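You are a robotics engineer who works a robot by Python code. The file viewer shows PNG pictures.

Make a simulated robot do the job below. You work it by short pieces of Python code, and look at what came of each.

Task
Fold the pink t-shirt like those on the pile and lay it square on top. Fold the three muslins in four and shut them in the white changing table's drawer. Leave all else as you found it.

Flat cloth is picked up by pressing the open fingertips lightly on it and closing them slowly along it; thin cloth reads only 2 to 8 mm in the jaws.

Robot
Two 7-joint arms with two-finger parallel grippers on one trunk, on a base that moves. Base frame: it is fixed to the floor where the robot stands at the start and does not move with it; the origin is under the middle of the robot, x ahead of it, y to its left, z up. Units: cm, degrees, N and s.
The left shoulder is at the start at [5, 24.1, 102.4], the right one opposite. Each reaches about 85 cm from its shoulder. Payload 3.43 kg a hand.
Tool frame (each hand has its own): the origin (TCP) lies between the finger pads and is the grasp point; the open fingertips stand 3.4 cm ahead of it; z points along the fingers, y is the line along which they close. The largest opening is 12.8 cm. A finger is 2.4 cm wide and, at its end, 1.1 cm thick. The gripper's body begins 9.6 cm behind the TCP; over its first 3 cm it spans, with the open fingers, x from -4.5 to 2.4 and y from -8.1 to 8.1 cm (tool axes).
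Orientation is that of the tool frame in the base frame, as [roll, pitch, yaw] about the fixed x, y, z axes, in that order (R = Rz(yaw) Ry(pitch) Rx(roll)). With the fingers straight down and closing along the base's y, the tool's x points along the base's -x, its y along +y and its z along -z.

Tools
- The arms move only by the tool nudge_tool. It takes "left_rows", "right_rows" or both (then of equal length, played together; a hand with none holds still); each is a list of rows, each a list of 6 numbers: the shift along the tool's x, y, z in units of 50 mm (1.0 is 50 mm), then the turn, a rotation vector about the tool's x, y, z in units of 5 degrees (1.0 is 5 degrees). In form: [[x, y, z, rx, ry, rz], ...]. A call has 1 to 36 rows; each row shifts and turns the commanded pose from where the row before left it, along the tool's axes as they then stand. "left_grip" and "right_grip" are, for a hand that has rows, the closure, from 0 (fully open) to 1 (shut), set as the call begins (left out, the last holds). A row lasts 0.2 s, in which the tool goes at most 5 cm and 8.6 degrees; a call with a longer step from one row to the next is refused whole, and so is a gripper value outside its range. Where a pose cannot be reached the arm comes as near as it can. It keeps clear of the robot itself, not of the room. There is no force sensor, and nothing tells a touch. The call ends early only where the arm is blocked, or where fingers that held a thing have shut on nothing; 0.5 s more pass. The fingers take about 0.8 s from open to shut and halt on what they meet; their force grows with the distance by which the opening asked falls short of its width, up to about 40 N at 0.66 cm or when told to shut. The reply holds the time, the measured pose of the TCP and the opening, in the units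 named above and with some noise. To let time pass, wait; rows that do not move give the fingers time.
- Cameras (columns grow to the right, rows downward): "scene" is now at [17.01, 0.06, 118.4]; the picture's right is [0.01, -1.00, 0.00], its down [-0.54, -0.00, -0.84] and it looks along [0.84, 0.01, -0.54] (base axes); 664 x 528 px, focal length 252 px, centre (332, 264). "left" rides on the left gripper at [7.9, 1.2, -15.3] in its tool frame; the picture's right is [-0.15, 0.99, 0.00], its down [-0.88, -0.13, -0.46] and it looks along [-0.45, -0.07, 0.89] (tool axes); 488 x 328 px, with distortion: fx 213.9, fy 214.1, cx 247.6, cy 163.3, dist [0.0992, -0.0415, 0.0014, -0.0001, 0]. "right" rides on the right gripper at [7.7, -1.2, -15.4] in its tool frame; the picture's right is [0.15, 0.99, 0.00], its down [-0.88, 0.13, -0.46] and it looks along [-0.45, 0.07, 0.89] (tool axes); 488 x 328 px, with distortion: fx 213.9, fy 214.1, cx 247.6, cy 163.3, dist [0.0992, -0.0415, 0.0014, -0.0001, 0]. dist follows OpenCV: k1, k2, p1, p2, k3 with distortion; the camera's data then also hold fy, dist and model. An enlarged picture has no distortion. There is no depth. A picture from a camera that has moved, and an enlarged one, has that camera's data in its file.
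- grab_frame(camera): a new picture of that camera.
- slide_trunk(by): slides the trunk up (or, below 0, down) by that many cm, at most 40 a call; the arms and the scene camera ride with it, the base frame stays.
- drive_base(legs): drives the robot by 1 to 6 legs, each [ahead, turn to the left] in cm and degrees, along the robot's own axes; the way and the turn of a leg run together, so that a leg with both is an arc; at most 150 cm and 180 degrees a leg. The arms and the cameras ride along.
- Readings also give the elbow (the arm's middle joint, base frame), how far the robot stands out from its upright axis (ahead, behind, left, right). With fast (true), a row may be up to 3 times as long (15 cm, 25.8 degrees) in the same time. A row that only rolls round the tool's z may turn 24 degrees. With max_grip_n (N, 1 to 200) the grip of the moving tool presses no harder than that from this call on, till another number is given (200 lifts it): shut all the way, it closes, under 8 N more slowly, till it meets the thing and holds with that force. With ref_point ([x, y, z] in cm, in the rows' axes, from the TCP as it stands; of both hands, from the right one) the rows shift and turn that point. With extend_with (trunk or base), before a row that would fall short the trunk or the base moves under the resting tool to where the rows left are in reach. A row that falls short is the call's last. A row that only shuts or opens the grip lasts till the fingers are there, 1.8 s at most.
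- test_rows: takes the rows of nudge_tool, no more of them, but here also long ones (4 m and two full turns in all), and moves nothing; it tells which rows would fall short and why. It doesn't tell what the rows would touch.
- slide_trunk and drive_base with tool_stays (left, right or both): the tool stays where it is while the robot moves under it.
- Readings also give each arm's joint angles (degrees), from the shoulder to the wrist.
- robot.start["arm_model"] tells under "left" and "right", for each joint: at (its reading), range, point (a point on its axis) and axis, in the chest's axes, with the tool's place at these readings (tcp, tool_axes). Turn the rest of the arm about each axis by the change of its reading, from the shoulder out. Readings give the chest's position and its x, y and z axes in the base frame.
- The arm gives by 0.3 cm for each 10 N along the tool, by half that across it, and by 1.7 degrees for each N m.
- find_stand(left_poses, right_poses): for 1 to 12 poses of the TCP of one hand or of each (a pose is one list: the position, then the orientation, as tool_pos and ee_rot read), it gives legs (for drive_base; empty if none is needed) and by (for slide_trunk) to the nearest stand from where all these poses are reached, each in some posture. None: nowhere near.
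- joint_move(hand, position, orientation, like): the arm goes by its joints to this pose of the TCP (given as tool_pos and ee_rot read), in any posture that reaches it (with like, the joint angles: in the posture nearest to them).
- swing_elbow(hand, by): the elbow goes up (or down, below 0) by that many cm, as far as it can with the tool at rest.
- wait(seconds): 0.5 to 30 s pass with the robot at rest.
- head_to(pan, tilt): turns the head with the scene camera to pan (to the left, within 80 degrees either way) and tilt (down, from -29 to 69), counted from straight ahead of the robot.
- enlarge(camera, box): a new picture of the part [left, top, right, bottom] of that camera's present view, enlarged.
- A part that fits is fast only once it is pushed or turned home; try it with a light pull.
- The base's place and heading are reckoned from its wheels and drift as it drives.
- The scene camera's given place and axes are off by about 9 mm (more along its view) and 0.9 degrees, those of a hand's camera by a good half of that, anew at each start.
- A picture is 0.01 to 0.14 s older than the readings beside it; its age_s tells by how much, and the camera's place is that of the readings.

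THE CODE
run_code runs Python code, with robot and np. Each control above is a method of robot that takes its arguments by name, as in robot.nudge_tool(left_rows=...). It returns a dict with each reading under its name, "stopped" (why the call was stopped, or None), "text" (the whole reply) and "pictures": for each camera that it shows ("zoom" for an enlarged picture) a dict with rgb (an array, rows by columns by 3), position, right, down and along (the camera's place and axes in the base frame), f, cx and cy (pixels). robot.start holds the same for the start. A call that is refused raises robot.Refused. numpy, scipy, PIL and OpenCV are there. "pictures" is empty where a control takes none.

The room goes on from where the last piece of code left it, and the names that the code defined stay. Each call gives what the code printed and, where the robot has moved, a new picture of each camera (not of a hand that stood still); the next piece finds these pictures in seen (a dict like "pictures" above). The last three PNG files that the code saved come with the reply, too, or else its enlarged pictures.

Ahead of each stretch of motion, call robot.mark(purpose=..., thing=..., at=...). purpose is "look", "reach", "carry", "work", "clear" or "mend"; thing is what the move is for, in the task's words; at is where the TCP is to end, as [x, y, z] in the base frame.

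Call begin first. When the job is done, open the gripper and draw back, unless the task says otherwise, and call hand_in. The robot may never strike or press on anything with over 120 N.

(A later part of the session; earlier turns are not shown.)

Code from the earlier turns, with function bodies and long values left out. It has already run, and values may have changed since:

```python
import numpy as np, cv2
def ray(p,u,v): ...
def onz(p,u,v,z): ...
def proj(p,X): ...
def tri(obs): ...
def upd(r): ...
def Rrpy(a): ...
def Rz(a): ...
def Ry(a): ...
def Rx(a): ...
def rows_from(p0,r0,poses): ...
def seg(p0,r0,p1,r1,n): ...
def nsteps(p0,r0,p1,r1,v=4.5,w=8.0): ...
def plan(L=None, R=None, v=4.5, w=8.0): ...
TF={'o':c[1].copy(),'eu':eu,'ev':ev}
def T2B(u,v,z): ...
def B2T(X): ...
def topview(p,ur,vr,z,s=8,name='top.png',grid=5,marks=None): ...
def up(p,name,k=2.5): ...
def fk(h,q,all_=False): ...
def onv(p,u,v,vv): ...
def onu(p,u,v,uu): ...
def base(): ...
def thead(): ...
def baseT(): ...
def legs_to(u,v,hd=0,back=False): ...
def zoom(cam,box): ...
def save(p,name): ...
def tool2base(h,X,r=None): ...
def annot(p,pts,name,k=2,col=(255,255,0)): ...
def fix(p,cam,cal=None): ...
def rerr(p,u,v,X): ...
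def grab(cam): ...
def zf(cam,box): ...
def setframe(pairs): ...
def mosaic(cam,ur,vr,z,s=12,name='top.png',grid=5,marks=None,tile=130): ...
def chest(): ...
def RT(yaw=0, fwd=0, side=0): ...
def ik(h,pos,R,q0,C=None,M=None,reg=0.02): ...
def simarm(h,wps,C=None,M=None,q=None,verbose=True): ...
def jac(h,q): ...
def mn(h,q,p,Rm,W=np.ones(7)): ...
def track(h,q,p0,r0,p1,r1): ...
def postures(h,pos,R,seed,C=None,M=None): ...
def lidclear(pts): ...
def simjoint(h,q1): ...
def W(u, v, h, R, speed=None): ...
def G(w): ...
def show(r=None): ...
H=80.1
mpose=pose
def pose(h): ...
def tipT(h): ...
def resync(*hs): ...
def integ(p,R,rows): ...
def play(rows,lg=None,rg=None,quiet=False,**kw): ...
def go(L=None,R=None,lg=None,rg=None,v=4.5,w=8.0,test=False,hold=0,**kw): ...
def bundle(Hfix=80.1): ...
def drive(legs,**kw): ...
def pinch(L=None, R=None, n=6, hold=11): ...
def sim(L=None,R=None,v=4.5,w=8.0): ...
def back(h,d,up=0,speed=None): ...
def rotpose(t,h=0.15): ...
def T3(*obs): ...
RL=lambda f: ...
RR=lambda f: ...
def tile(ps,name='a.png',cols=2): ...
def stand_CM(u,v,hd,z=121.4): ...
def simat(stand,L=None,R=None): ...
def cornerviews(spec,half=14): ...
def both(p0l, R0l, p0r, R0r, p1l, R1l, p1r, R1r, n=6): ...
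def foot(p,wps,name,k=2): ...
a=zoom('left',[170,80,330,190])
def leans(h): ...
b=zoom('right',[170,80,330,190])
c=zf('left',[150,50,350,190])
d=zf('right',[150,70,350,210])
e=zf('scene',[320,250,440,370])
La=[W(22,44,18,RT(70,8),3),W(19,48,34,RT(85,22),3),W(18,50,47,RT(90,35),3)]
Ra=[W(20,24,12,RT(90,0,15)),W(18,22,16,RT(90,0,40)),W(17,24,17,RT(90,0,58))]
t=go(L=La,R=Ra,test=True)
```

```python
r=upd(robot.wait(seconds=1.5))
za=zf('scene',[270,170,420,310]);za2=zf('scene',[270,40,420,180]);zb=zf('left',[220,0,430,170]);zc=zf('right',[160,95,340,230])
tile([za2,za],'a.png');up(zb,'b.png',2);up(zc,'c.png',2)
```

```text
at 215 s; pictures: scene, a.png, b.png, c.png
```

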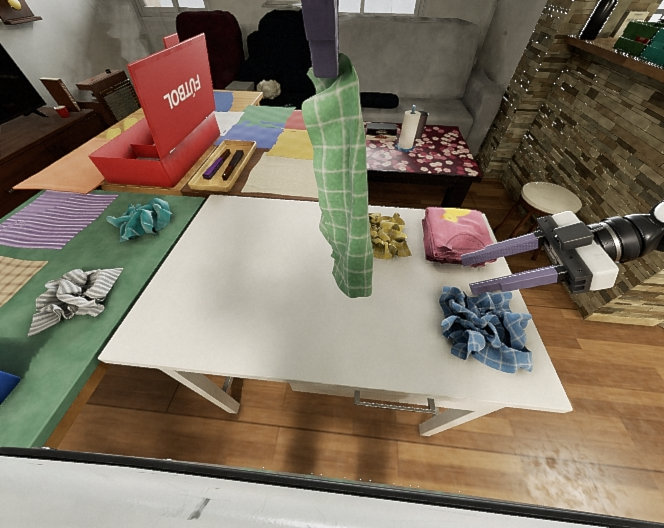

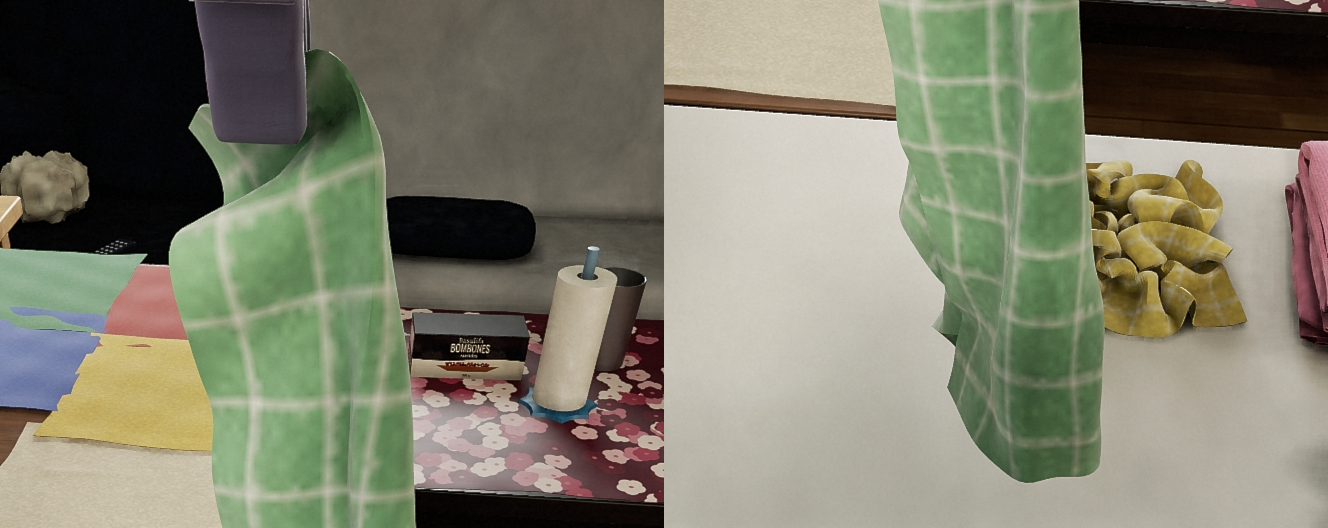

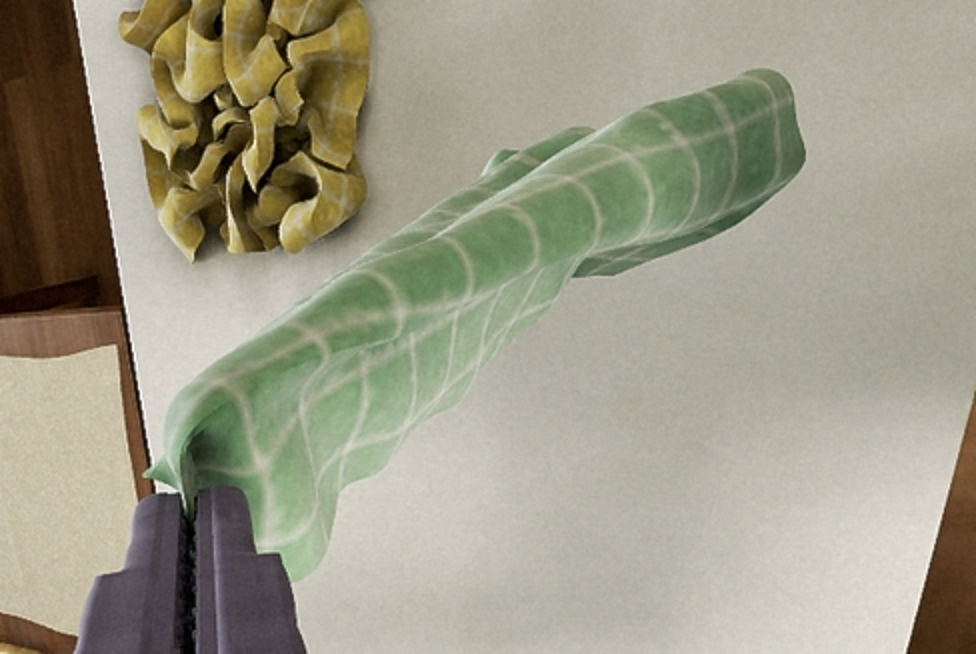

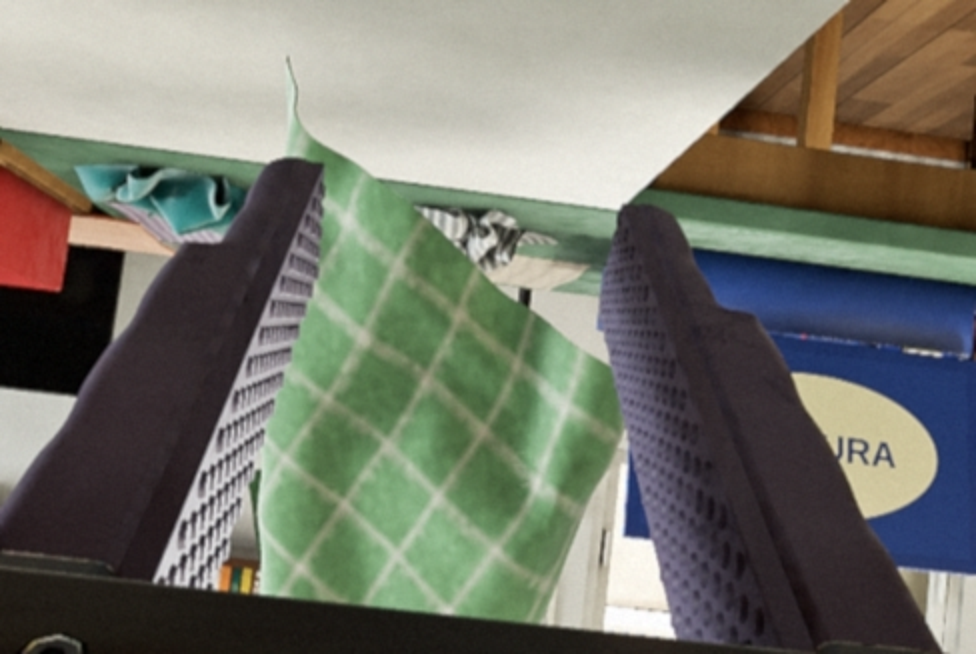

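```python
print('tip',T3((za,932-664,326),(zc,288/2,57/2)))
print('A',T3((za,947-664,387),(zb,612/2,275/2)))
print('near bottom',T3((za,1025-664,482),(zb,805/2,160/2)),T3((za,1100-664,470),(zb,770/2,70/2),(zc,612/2,365/2)))
za_=zf('scene',[270,170,420,310]);zb_=zf('left',[220,0,430,170]); tile([za,za_],'a.png'); up(zb_,'b.png',2)
```

```text
tip (array([25.73, 50.77,  6.39]), 1.63)
A (array([15.6 , 48.95, 15.79]), 0.0)
near bottom (array([ 8.56, 44.94, 18.65]), 0.06) (array([10.16, 41.68, 17.83]), 0.18)
at 215 s; pictures: a.png, b.png
```

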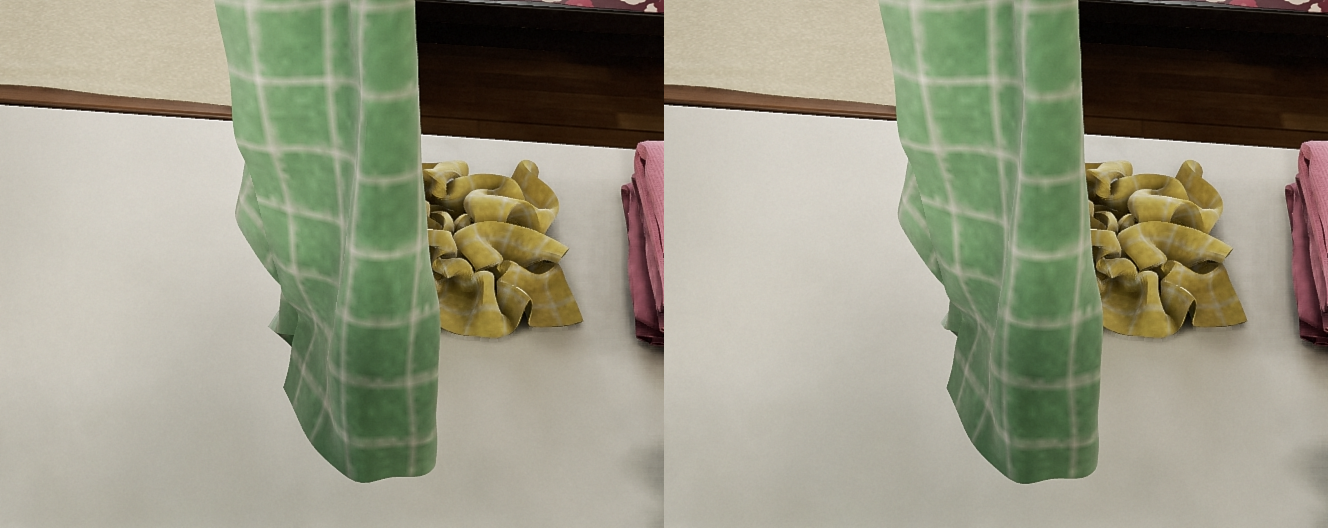

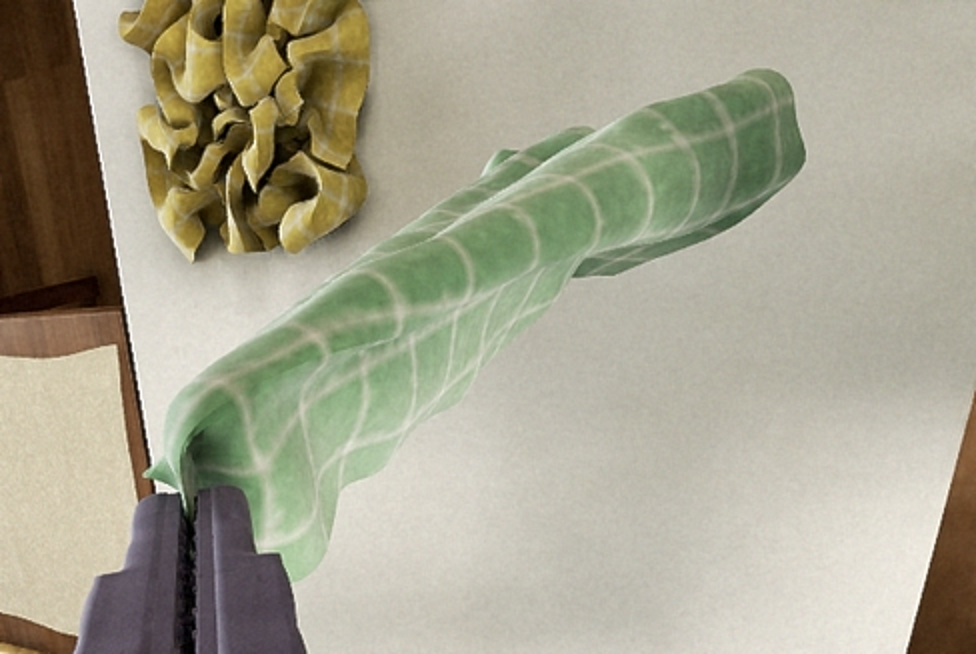

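```python
La=[W(18,51,48,RT(150,32)),W(18,52,49,RT(210,30)),W(18,53,50,RT(268,30))]
sim(La,None); t=go(L=La,test=True,w=8.4)
if 'every row' in t['text']:
    r=go(L=La,w=8.4,hold=5)
    r=upd(robot.wait(seconds=2))
    za=zf('scene',[240,150,400,300]);za2=zf('scene',[240,20,400,170]);zb=zf('left',[0,0,300,200]);zc=zf('right',[160,95,340,230])
    tile([za2,za],'a.png');up(zb,'b.png',2);up(zc,'c.png',2)
```

```text
l [ 16.2  51.  131. ] q [144  21 -98  94 -70  89  41] err 0.0 elbow [ -6.  79. 145.] wrist [  4.  51. 151.] lid 34.6
l [ 16.3  52.  132. ] q [ 149   20 -104   90  -63   87   96] err 0.0 elbow [ -8.  79. 146.] wrist [  5.  52. 152.] lid 34.7
l [ 16.3  53.  133. ] q [ 155   20 -112   90  -57   83  149] err 0.0 elbow [-11.  78. 148.] wrist [  5.  53. 153.] lid 34.8
23 rows: every row is in reach
t 220.8 stopped None
  left tip [17.85 52.98 49.89] w 0.2 q [ 156   20 -113   90  -56   82  149] elbow [-11.  78. 148.]
  right tip [16.99 23.96 16.96] w 5.52 q [ 68  69 -78  88 142 -69 -88] elbow [-11.  -7. 117.]
at 224 s; pictures: scene, left, a.png, b.png, c.png
```

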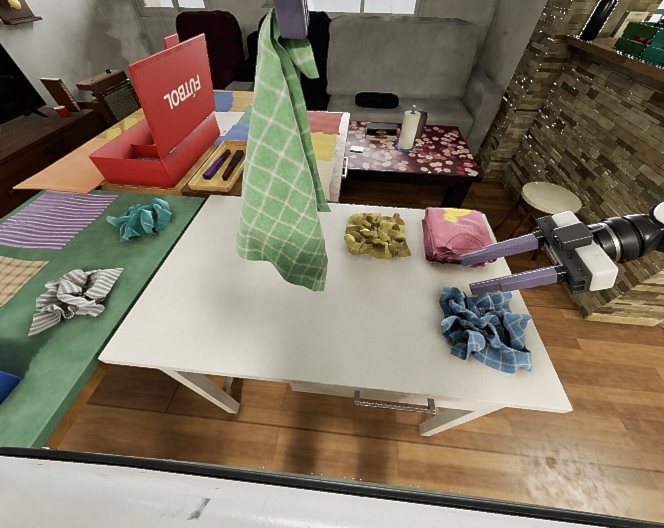

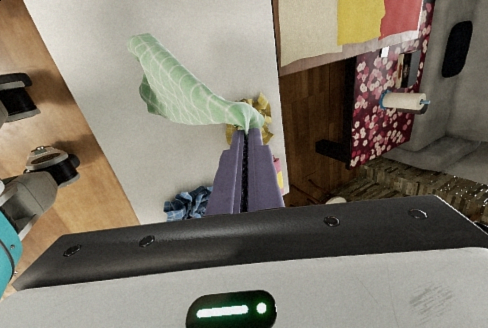

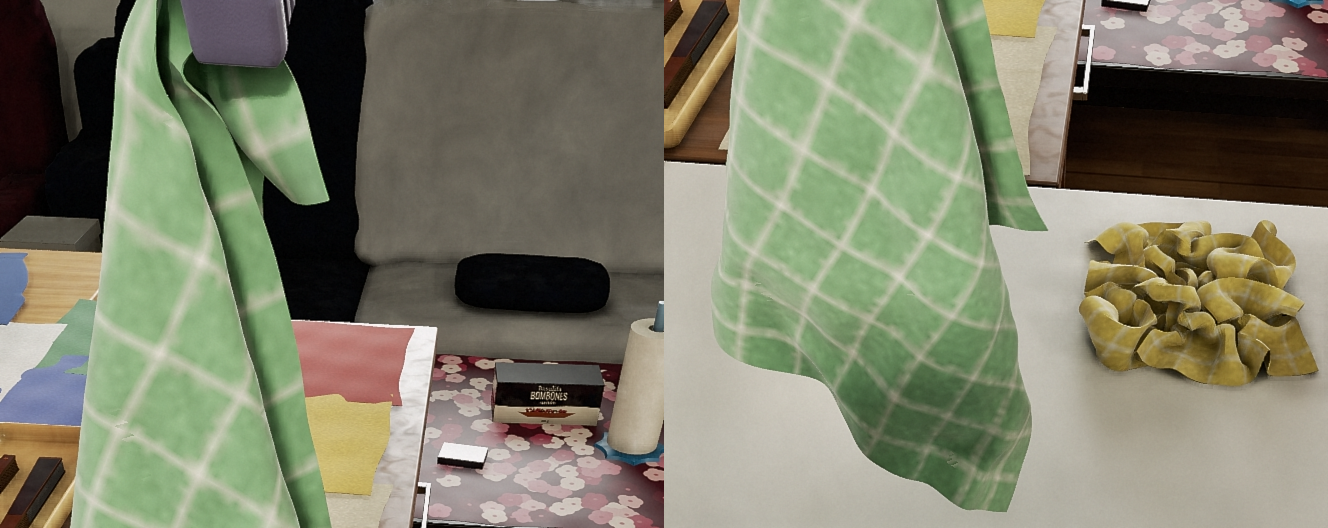

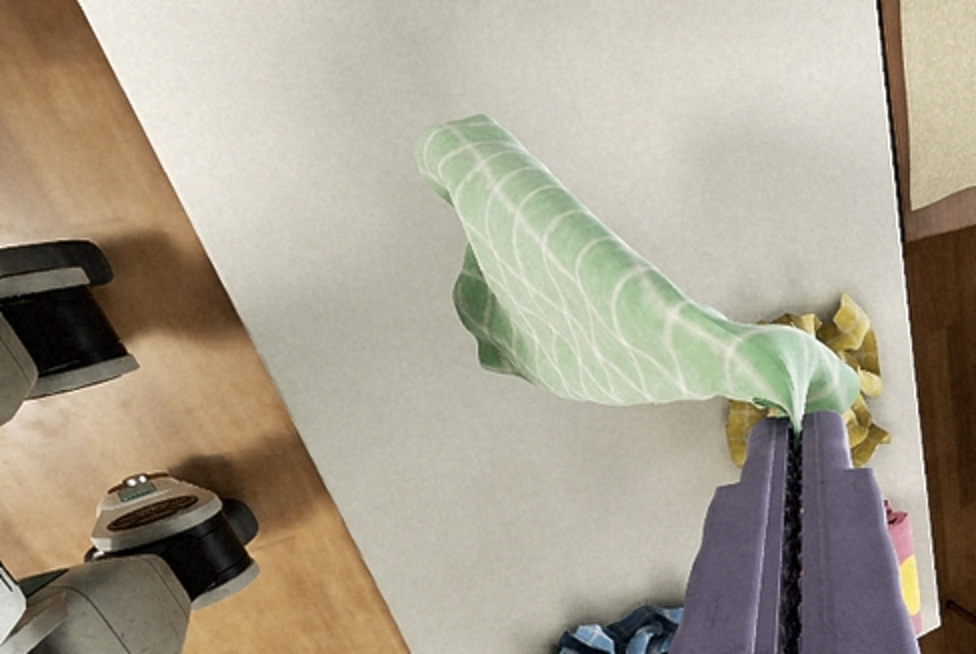

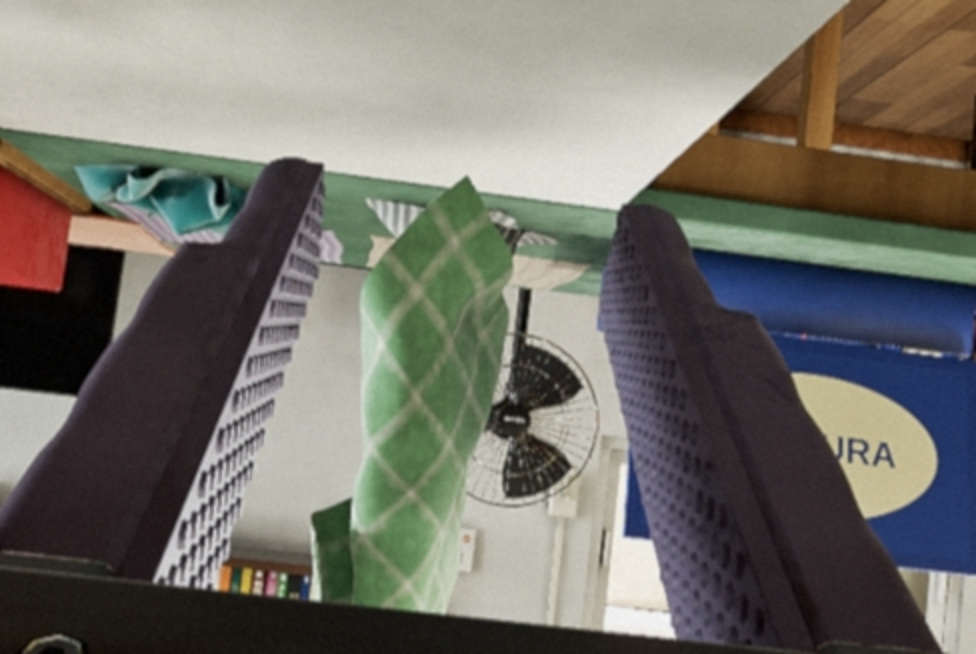

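```python
print('B',T3((za,1047-664,231),(zc,312/2,515/2)))
print('tip',T3((za,1008-664,512),(zc,467/2,177/2)))
zs=zf('scene',[290,140,370,230]);zr=zf('right',[180,170,260,226]); save(zs,'a.png'); up(zr,'b.png',2)
print(onu(za2,328,200,20),onu(za2,285,62,19)-[0,0,H])
```

```text
B (array([20.8 , 49.15, 25.28]), 0.12)
tip (array([15.33, 50.71,  9.2 ]), 0.67)
[ 20.    51.19 125.71] [19.   52.18 49.03]
at 225 s; pictures: a.png, b.png
```

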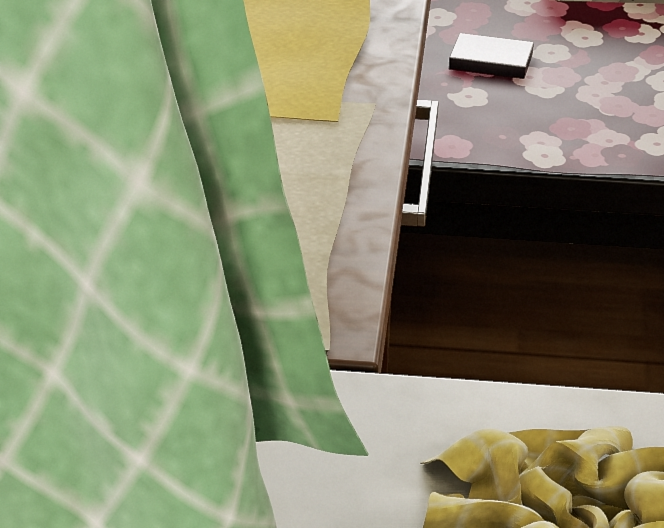

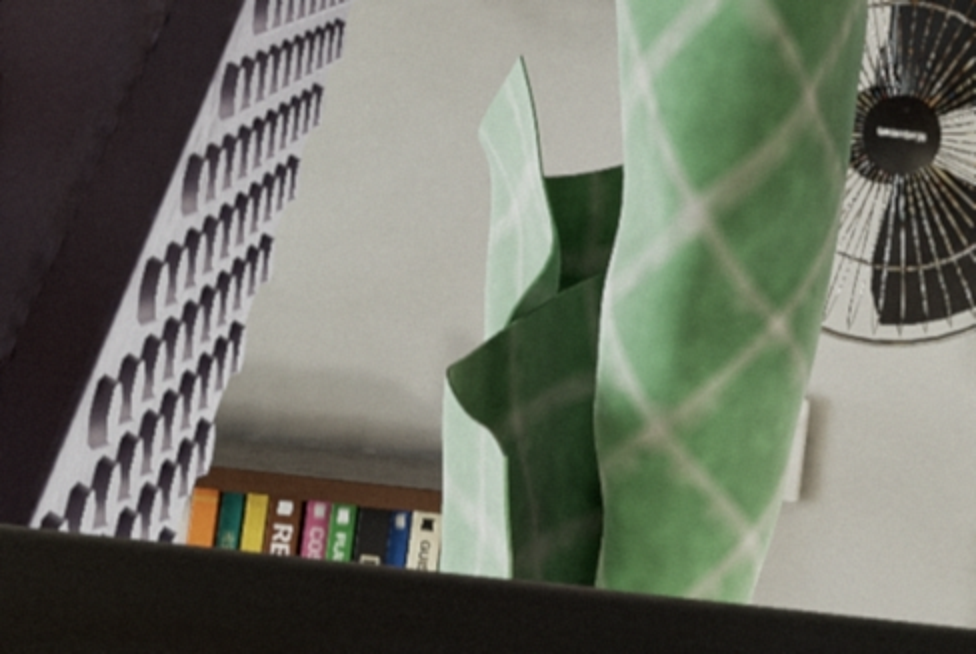

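```python
r=upd(robot.wait(seconds=2))
za=zf('scene',[240,150,400,300]);zc=zf('right',[160,95,340,230]);zr=zf('right',[170,150,290,230]); za_=zf('scene',[240,150,400,300])
tile([za,za_],'a.png');up(zc,'b.png',2);up(zr,'c.png',2)
```

```text
at 228 s; pictures: scene, a.png, b.png, c.png
```

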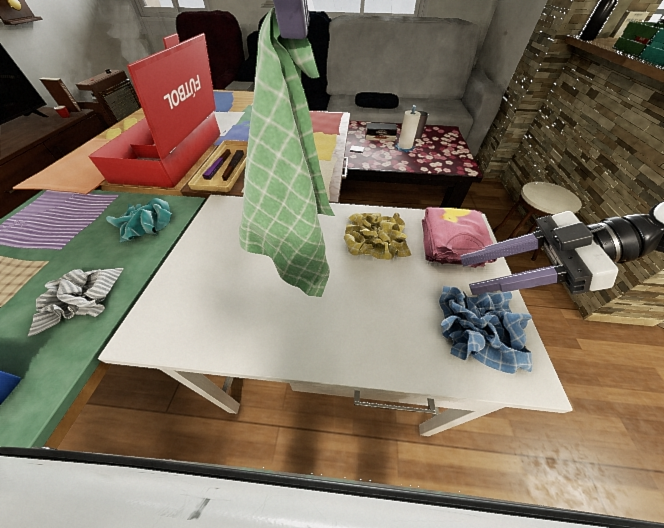

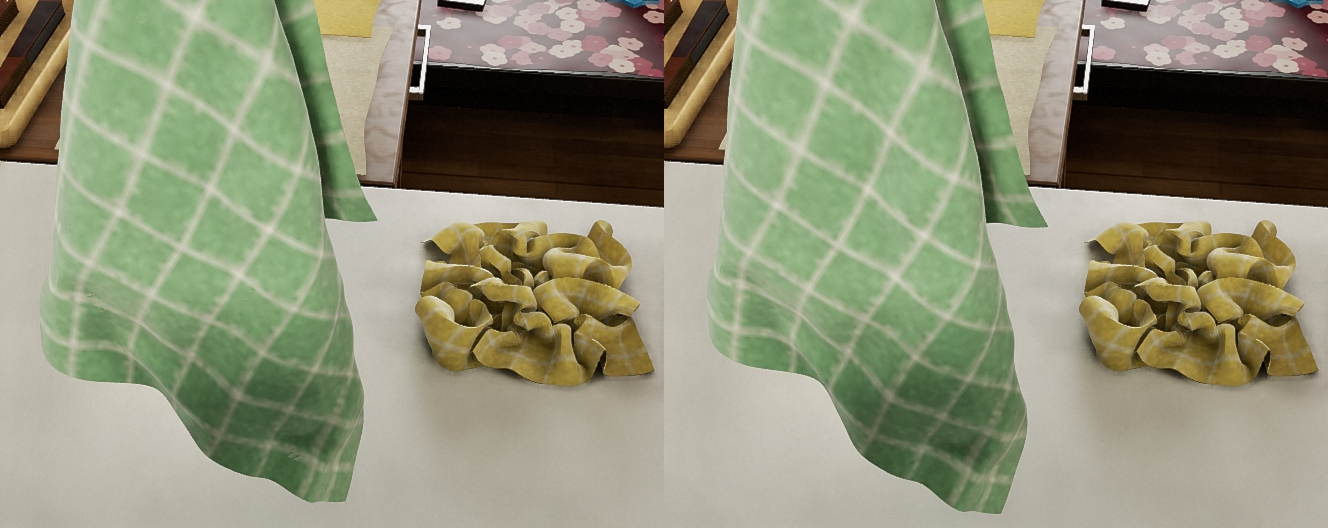

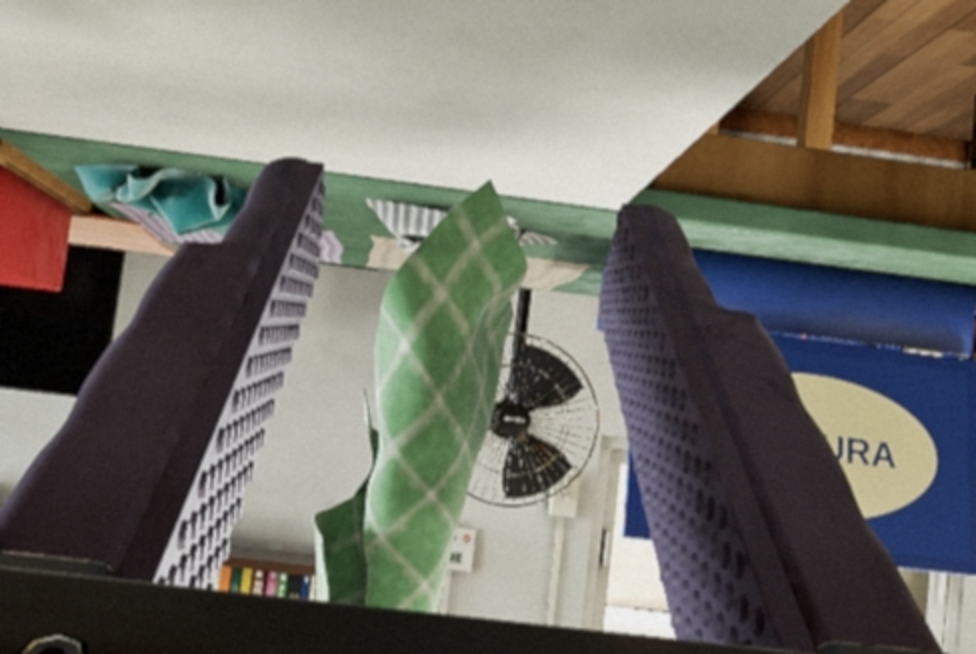

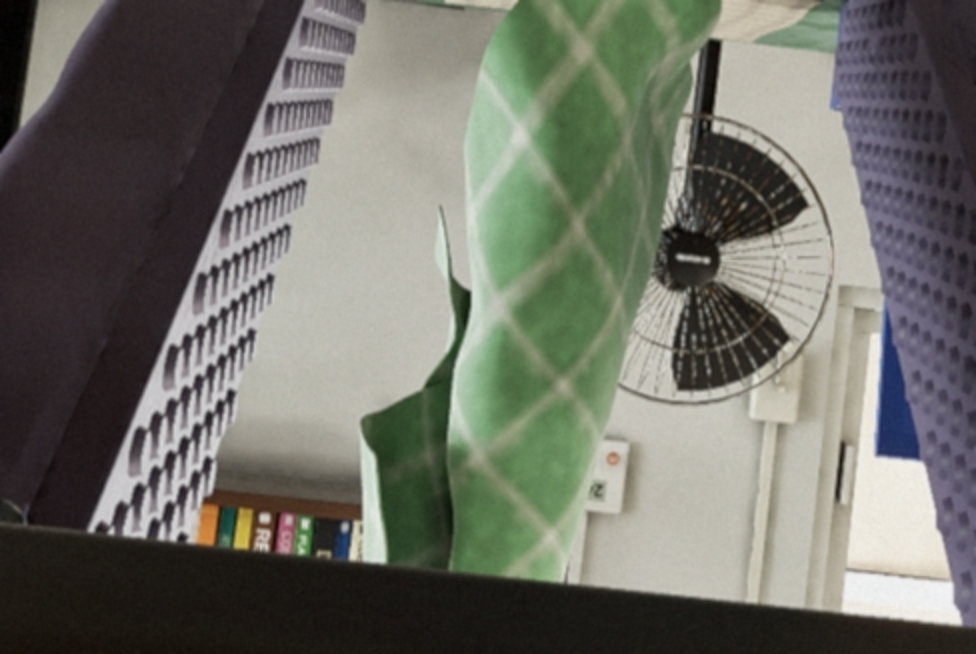

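```python
RB=RT(90,0,62)
Ra=[W(21,44.5,28.0,RB,3.5)]; Rb=[W(21.1,51,26.3,RB)]
sim(None,Ra+Rb); t=go(R=Ra+Rb,test=True)
robot.mark(purpose='reach',thing='green muslin',at=list(Rb[0][0]))
r=go(R=Ra,rg=G(3.6),max_grip_n=200)
za=zf('scene',[290,140,400,240]);zc=zf('right',[170,90,330,230]); save(za,'a.png'); up(zc,'b.png',2)
```

```text
r [ 21.   41.5 109.7] q [ 82  46 -79  94 134 -53 -59] err 0.0 elbow [ -1.   0. 118.] wrist [ 21.  21. 121.] 
r [ 21.1  48.  108. ] q [ 82  38 -83  92 130 -46 -54] err 0.0 elbow [  2.   4. 118.] wrist [ 21.  27. 119.] 
9 rows: every row is in reach
t 230.3 stopped None
  left tip [17.94 52.99 49.94] w 0.2 q [ 156   20 -113   90  -56   82  149] elbow [-11.  78. 148.]
  right tip [20.9  44.46 28.08] w 3.64 q [ 83  46 -80  94 134 -53 -58] elbow [ -1.   0. 119.]
at 231 s; pictures: scene, right, a.png, b.png
```

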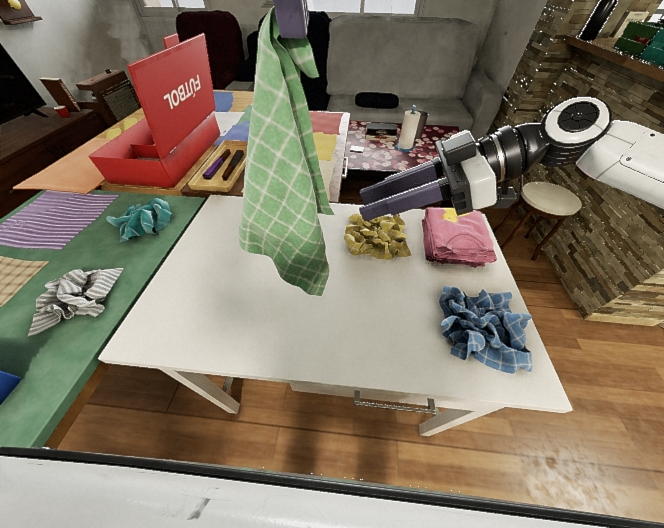

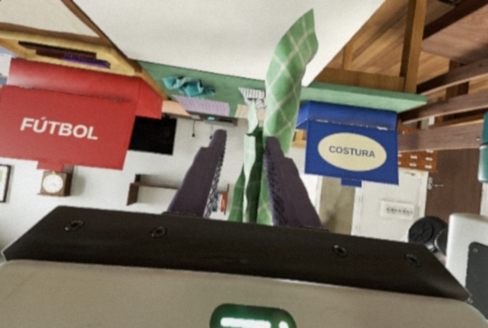

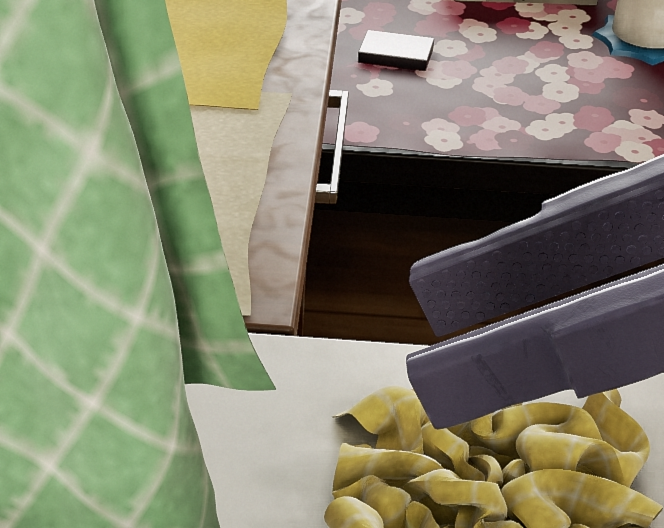

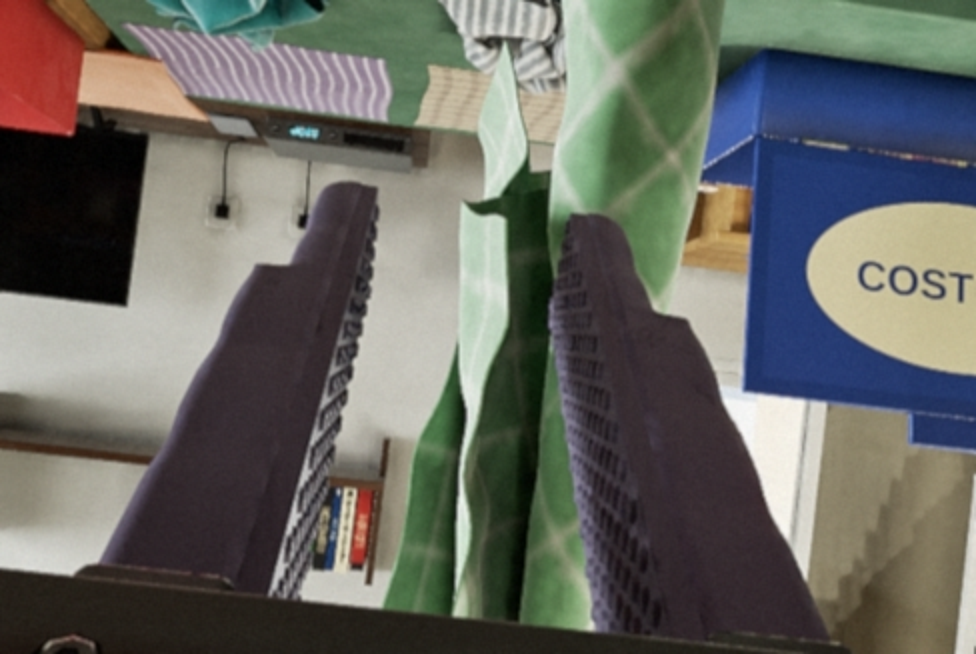

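```python
B,e=T3((za,276,389),(zc,505/2,217/2)); print(B,e)
tgt=B+np.array([0.6,2.0,1.2]); print(tgt)
if e<0.5:
    r=go(R=[W(*tgt,RB,2.0)])
    r=play({'right':[[0.]*6]*4},rg=1,max_grip_n=200)
    za=zf('scene',[290,140,400,240]);zc=zf('right',[170,90,330,230]); save(za,'a.png'); up(zc,'b.png',2)
```

```text
[19.85 49.08 26.56] 0.04
[20.45 51.08 27.76]
t 232.0 stopped None
  left tip [17.93 53.01 49.9 ] w 0.2 q [ 156   20 -113   90  -56   82  149] elbow [-11.  78. 148.]
  right tip [20.31 51.03 27.78] w 3.64 q [ 85  38 -84  94 130 -46 -52] elbow [  2.   4. 119.]
t 233.5 stopped None
  left tip [17.93 53.03 49.89] w 0.2 q [ 156   20 -113   90  -56   82  149] elbow [-11.  78. 148.]
  right tip [20.34 50.99 27.76] w 0.16 q [ 85  38 -84  94 130 -46 -52] elbow [  2.   4. 119.]
at 234 s; pictures: scene, right, a.png, b.png
```

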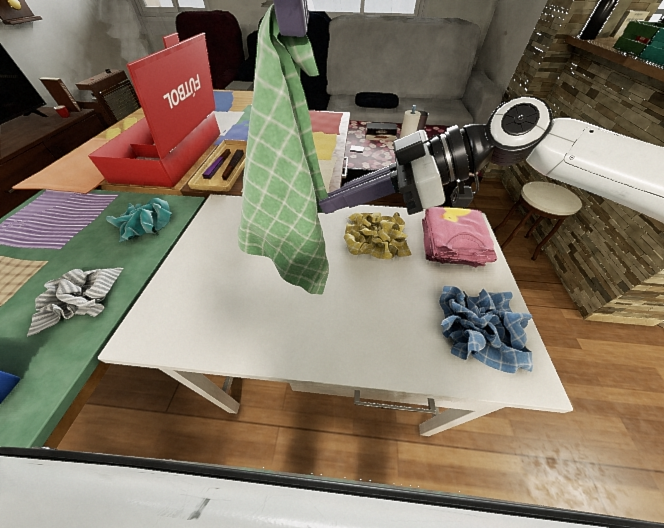

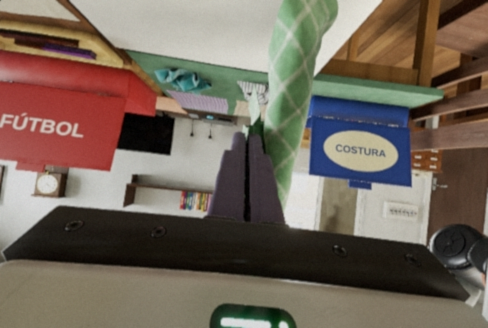

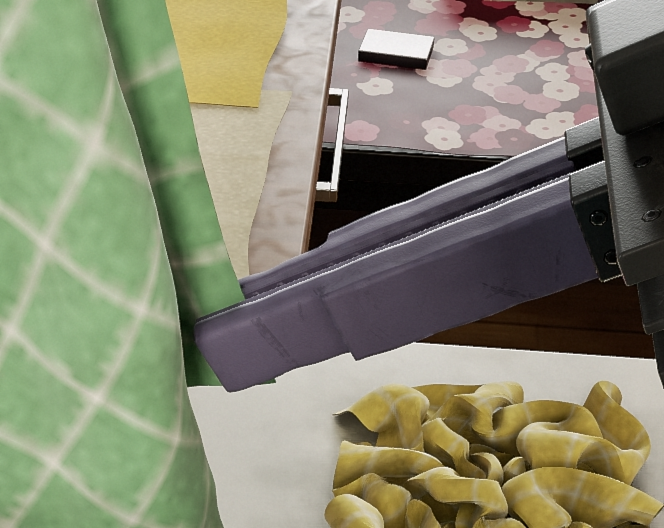

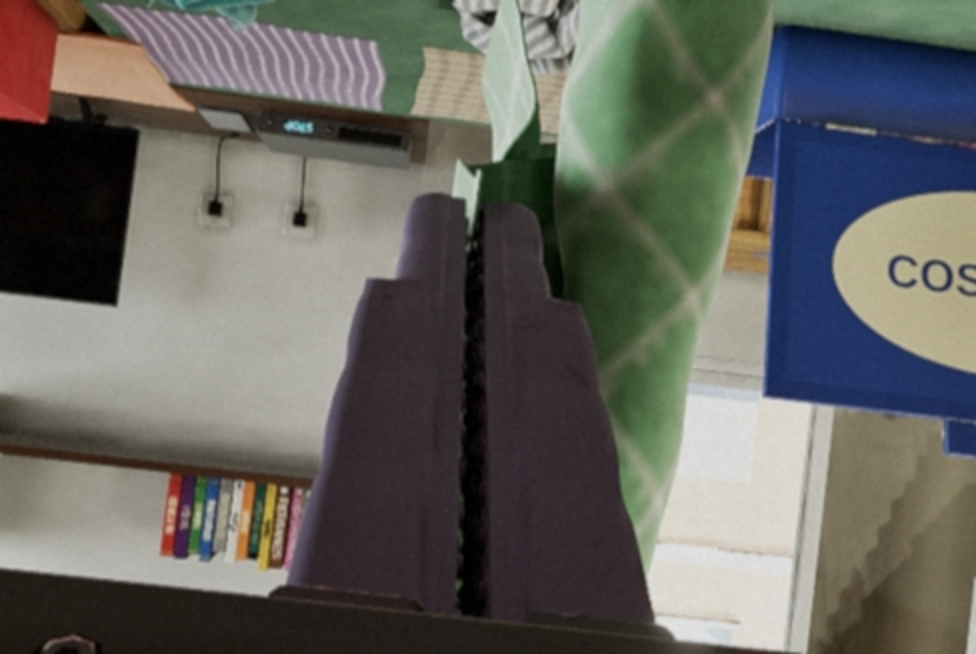

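```python
robot.mark(purpose='work',thing='green muslin',at=list(W(19,44,47,RT(90,30))[0]))
L1=[];R1=[]
for t_ in np.linspace(0,1,9)[1:]:
    ang=np.radians(5+t_*155); c=np.array([19.1,52-3.5*t_,38.8-1.5*t_]); d=np.array([-1.0*(1-t_),np.sin(ang),np.cos(ang)]); d[1:]*=11.0
    l=c+d; rr=c-d
    L1.append(W(*l,RT(268,30*(1-t_),-50*t_),3.5)); R1.append(W(*rr,RT(90,30*t_,62*max(0,1-1.5*t_)-10*t_),3.5))
sim(L1,R1); t=go(L=L1,R=R1,test=True)
if 'every row' in t['text']:
    r=go(L=L1[:4],R=R1[:4]); a=grab('scene')
    r=go(L=L1[4:],R=R1[4:])
    save(a,'a.png'); save(zf('scene',[230,120,420,310]),'b.png'); up(zf('left',[150,50,350,220]),'c.png',2)
```

```text
l [ 16.7  56.5 131.8] q [ 153   29 -113   92  -55   81  143] err 0.0 elbow [-11.  83. 146.] wrist [  6.  59. 153.] lid 33.7
l [ 17.1  59.5 129.5] q [ 150   37 -113   95  -53   79  138] err 0.0 elbow [-10.  87. 143.] wrist [  8.  65. 151.] lid 31.8
l [ 17.4  61.6 126.4] q [ 145   44 -114   97  -52   76  134] err 0.0 elbow [-10.  90. 140.] wrist [ 10.  69. 148.] lid 29.4
l [ 17.8  62.6 122.6] q [ 140   50 -115   99  -50   72  129] err 0.0 elbow [-10.  92. 137.] wrist [ 12.  73. 143.] lid 27.1
l [ 18.2  62.3 118.5] q [ 133   53 -115  100  -47   68  125] err 0.0 elbow [ -9.  93. 134.] wrist [ 14.  75. 138.] lid 25.2
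l [ 18.5  60.8 114.7] q [ 126   54 -115  100  -43   62  121] err 0.0 elbow [ -8.  94. 132.] wrist [ 16.  75. 133.] lid 24.1
l [ 18.8  58.3 111.5] q [ 118   53 -115   99  -38   57  117] err 0.0 elbow [ -6.  93. 130.] wrist [ 18.  75. 129.] lid 23.0
l [ 19.1  54.9 109.2] q [ 111   50 -113   97  -33   52  113] err 0.0 elbow [ -4.  92. 128.] wrist [ 19.  73. 124.] lid 21.9
r [ 19.8  44.5 110.9] q [ 96  41 -89  98 123 -53 -43] err 0.0 elbow [  1.   3. 124.] wrist [ 19.  27. 126.] 
r [ 19.5  41.5 113.3] q [107  40 -92  99 118 -62 -35] err 0.0 elbow [  0.   3. 128.] wrist [ 17.  28. 132.] 
r [ 19.1  39.5 116.4] q [117  36 -94  98 114 -72 -29] err 0.0 elbow [ -0.   5. 133.] wrist [ 15.  30. 138.] 
r [ 18.7  38.7 119.9] q [125  29 -96  95 112 -83 -25] err 0.0 elbow [ -1.   8. 137.] wrist [ 13.  34. 142.] 
r [ 18.4  39.2 123.4] q [132  19 -98  89 111 -92 -22] err 0.0 elbow [ -1.  13. 141.] wrist [ 11.  40. 146.] 
r [ 18.1  40.4 126.6] q [136  13 -98  84 110 -97 -21] err 0.0 elbow [ -2.  16. 143.] wrist [  9.  43. 148.] 
r [ 17.7  42.5 129.1] q [139   9 -98  80 109 -98 -20] err 0.0 elbow [ -3.  19. 144.] wrist [  7.  46. 150.] 
r [ 17.4  45.3 130.6] q [141   3 -98  76 108 -99 -19] err 0.0 elbow [ -4.  22. 145.] wrist [  6.  49. 151.] 
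16 rows: every row is in reach
t 235.6 stopped None
  left tip [18.43 61.1  39.3 ] w 0.2 q [ 139   50 -114  100  -50   72  130] elbow [-10.  92. 137.]
  right tip [19.47 39.36 36.62] w 0.16 q [126  29 -97  95 112 -83 -25] elbow [ -1.   8. 137.]
t 238.0 stopped None
  left tip [19.14 52.07 27.64] w 0.2 q [ 110   51 -112   98  -33   52  113] elbow [ -4.  92. 128.]
  right tip [18.92 44.65 47.05] w 0.16 q [140   3 -97  77 108 -99 -18] elbow [ -3.  22. 145.]
at 239 s; pictures: scene, right, left, a.png, b.png, c.png
```

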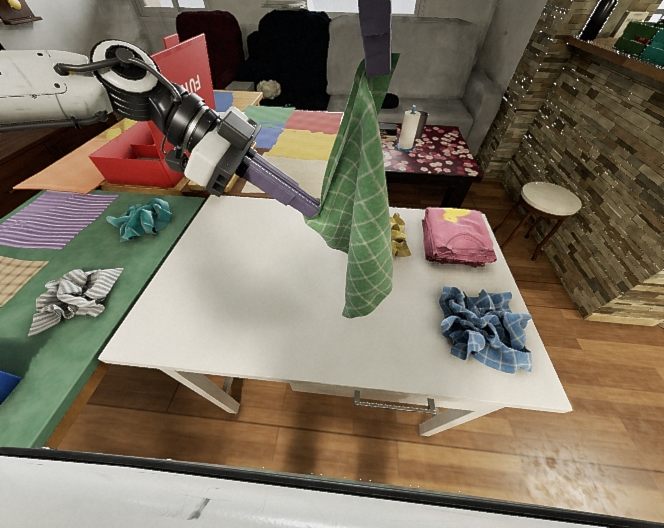

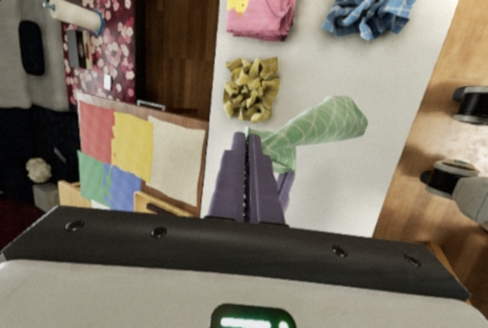

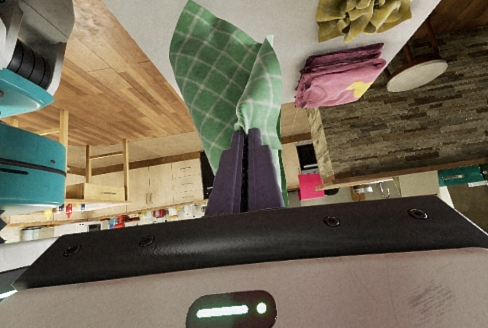

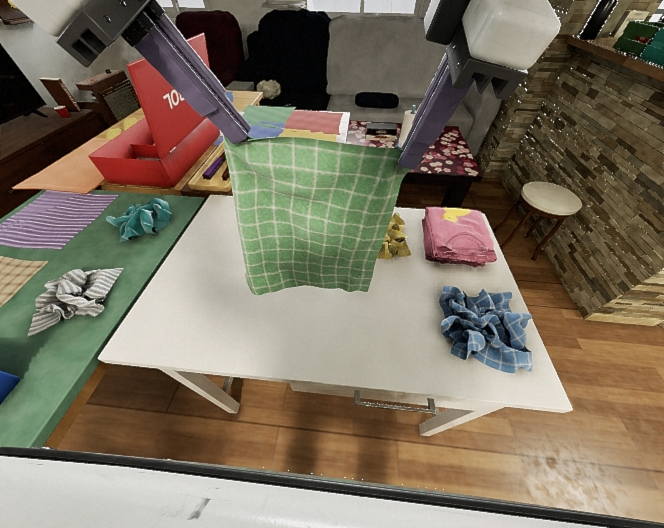

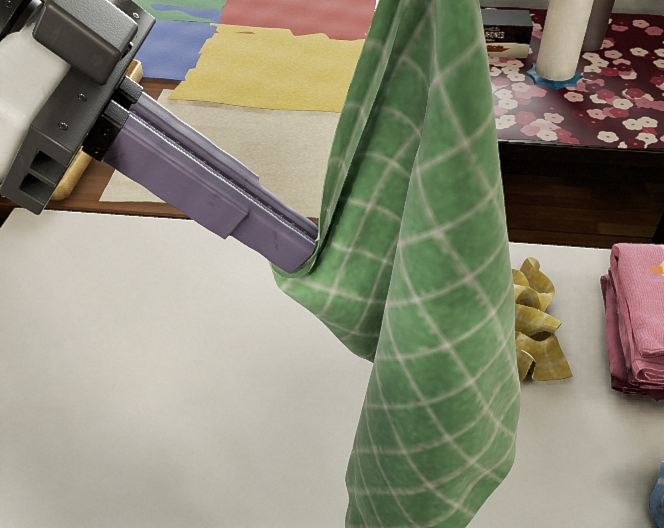

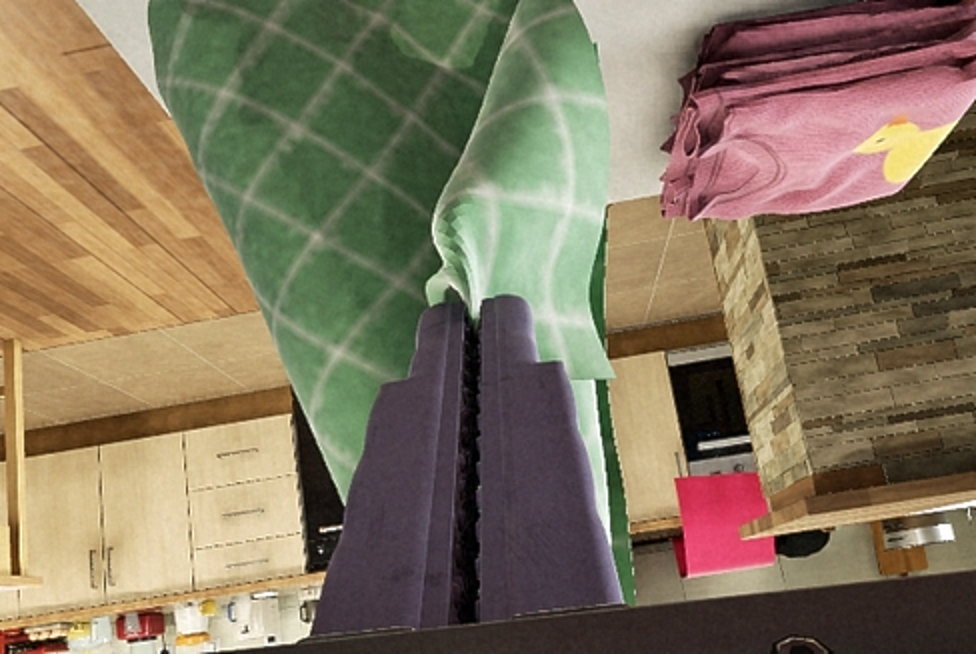

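```python
robot.mark(purpose='mend',thing='green muslin',at=list(W(21,51,22,RT(268,0,-55))[0]))
r=go(L=[back('left',0),back('left',0),W(20,58,27,RT(268,0,-58),2.0)],lg=G(4.0),max_grip_n=200,hold=6)
za=zf('scene',[280,160,410,320]);zb=zf('left',[140,0,360,200]); up(za,'a.png',1.4); up(zb,'b.png',2)
```

```text
t 242.3 stopped None
  left tip [19.92 58.01 26.92] w 4.0 q [ 103   58 -108   92  -26   59  100] elbow [ -7.  95. 125.]
  right tip [18.97 44.67 47.58] w 0.16 q [140   4 -97  77 108 -99 -18] elbow [ -4.  21. 145.]
at 243 s; pictures: scene, right, left, a.png, b.png
```

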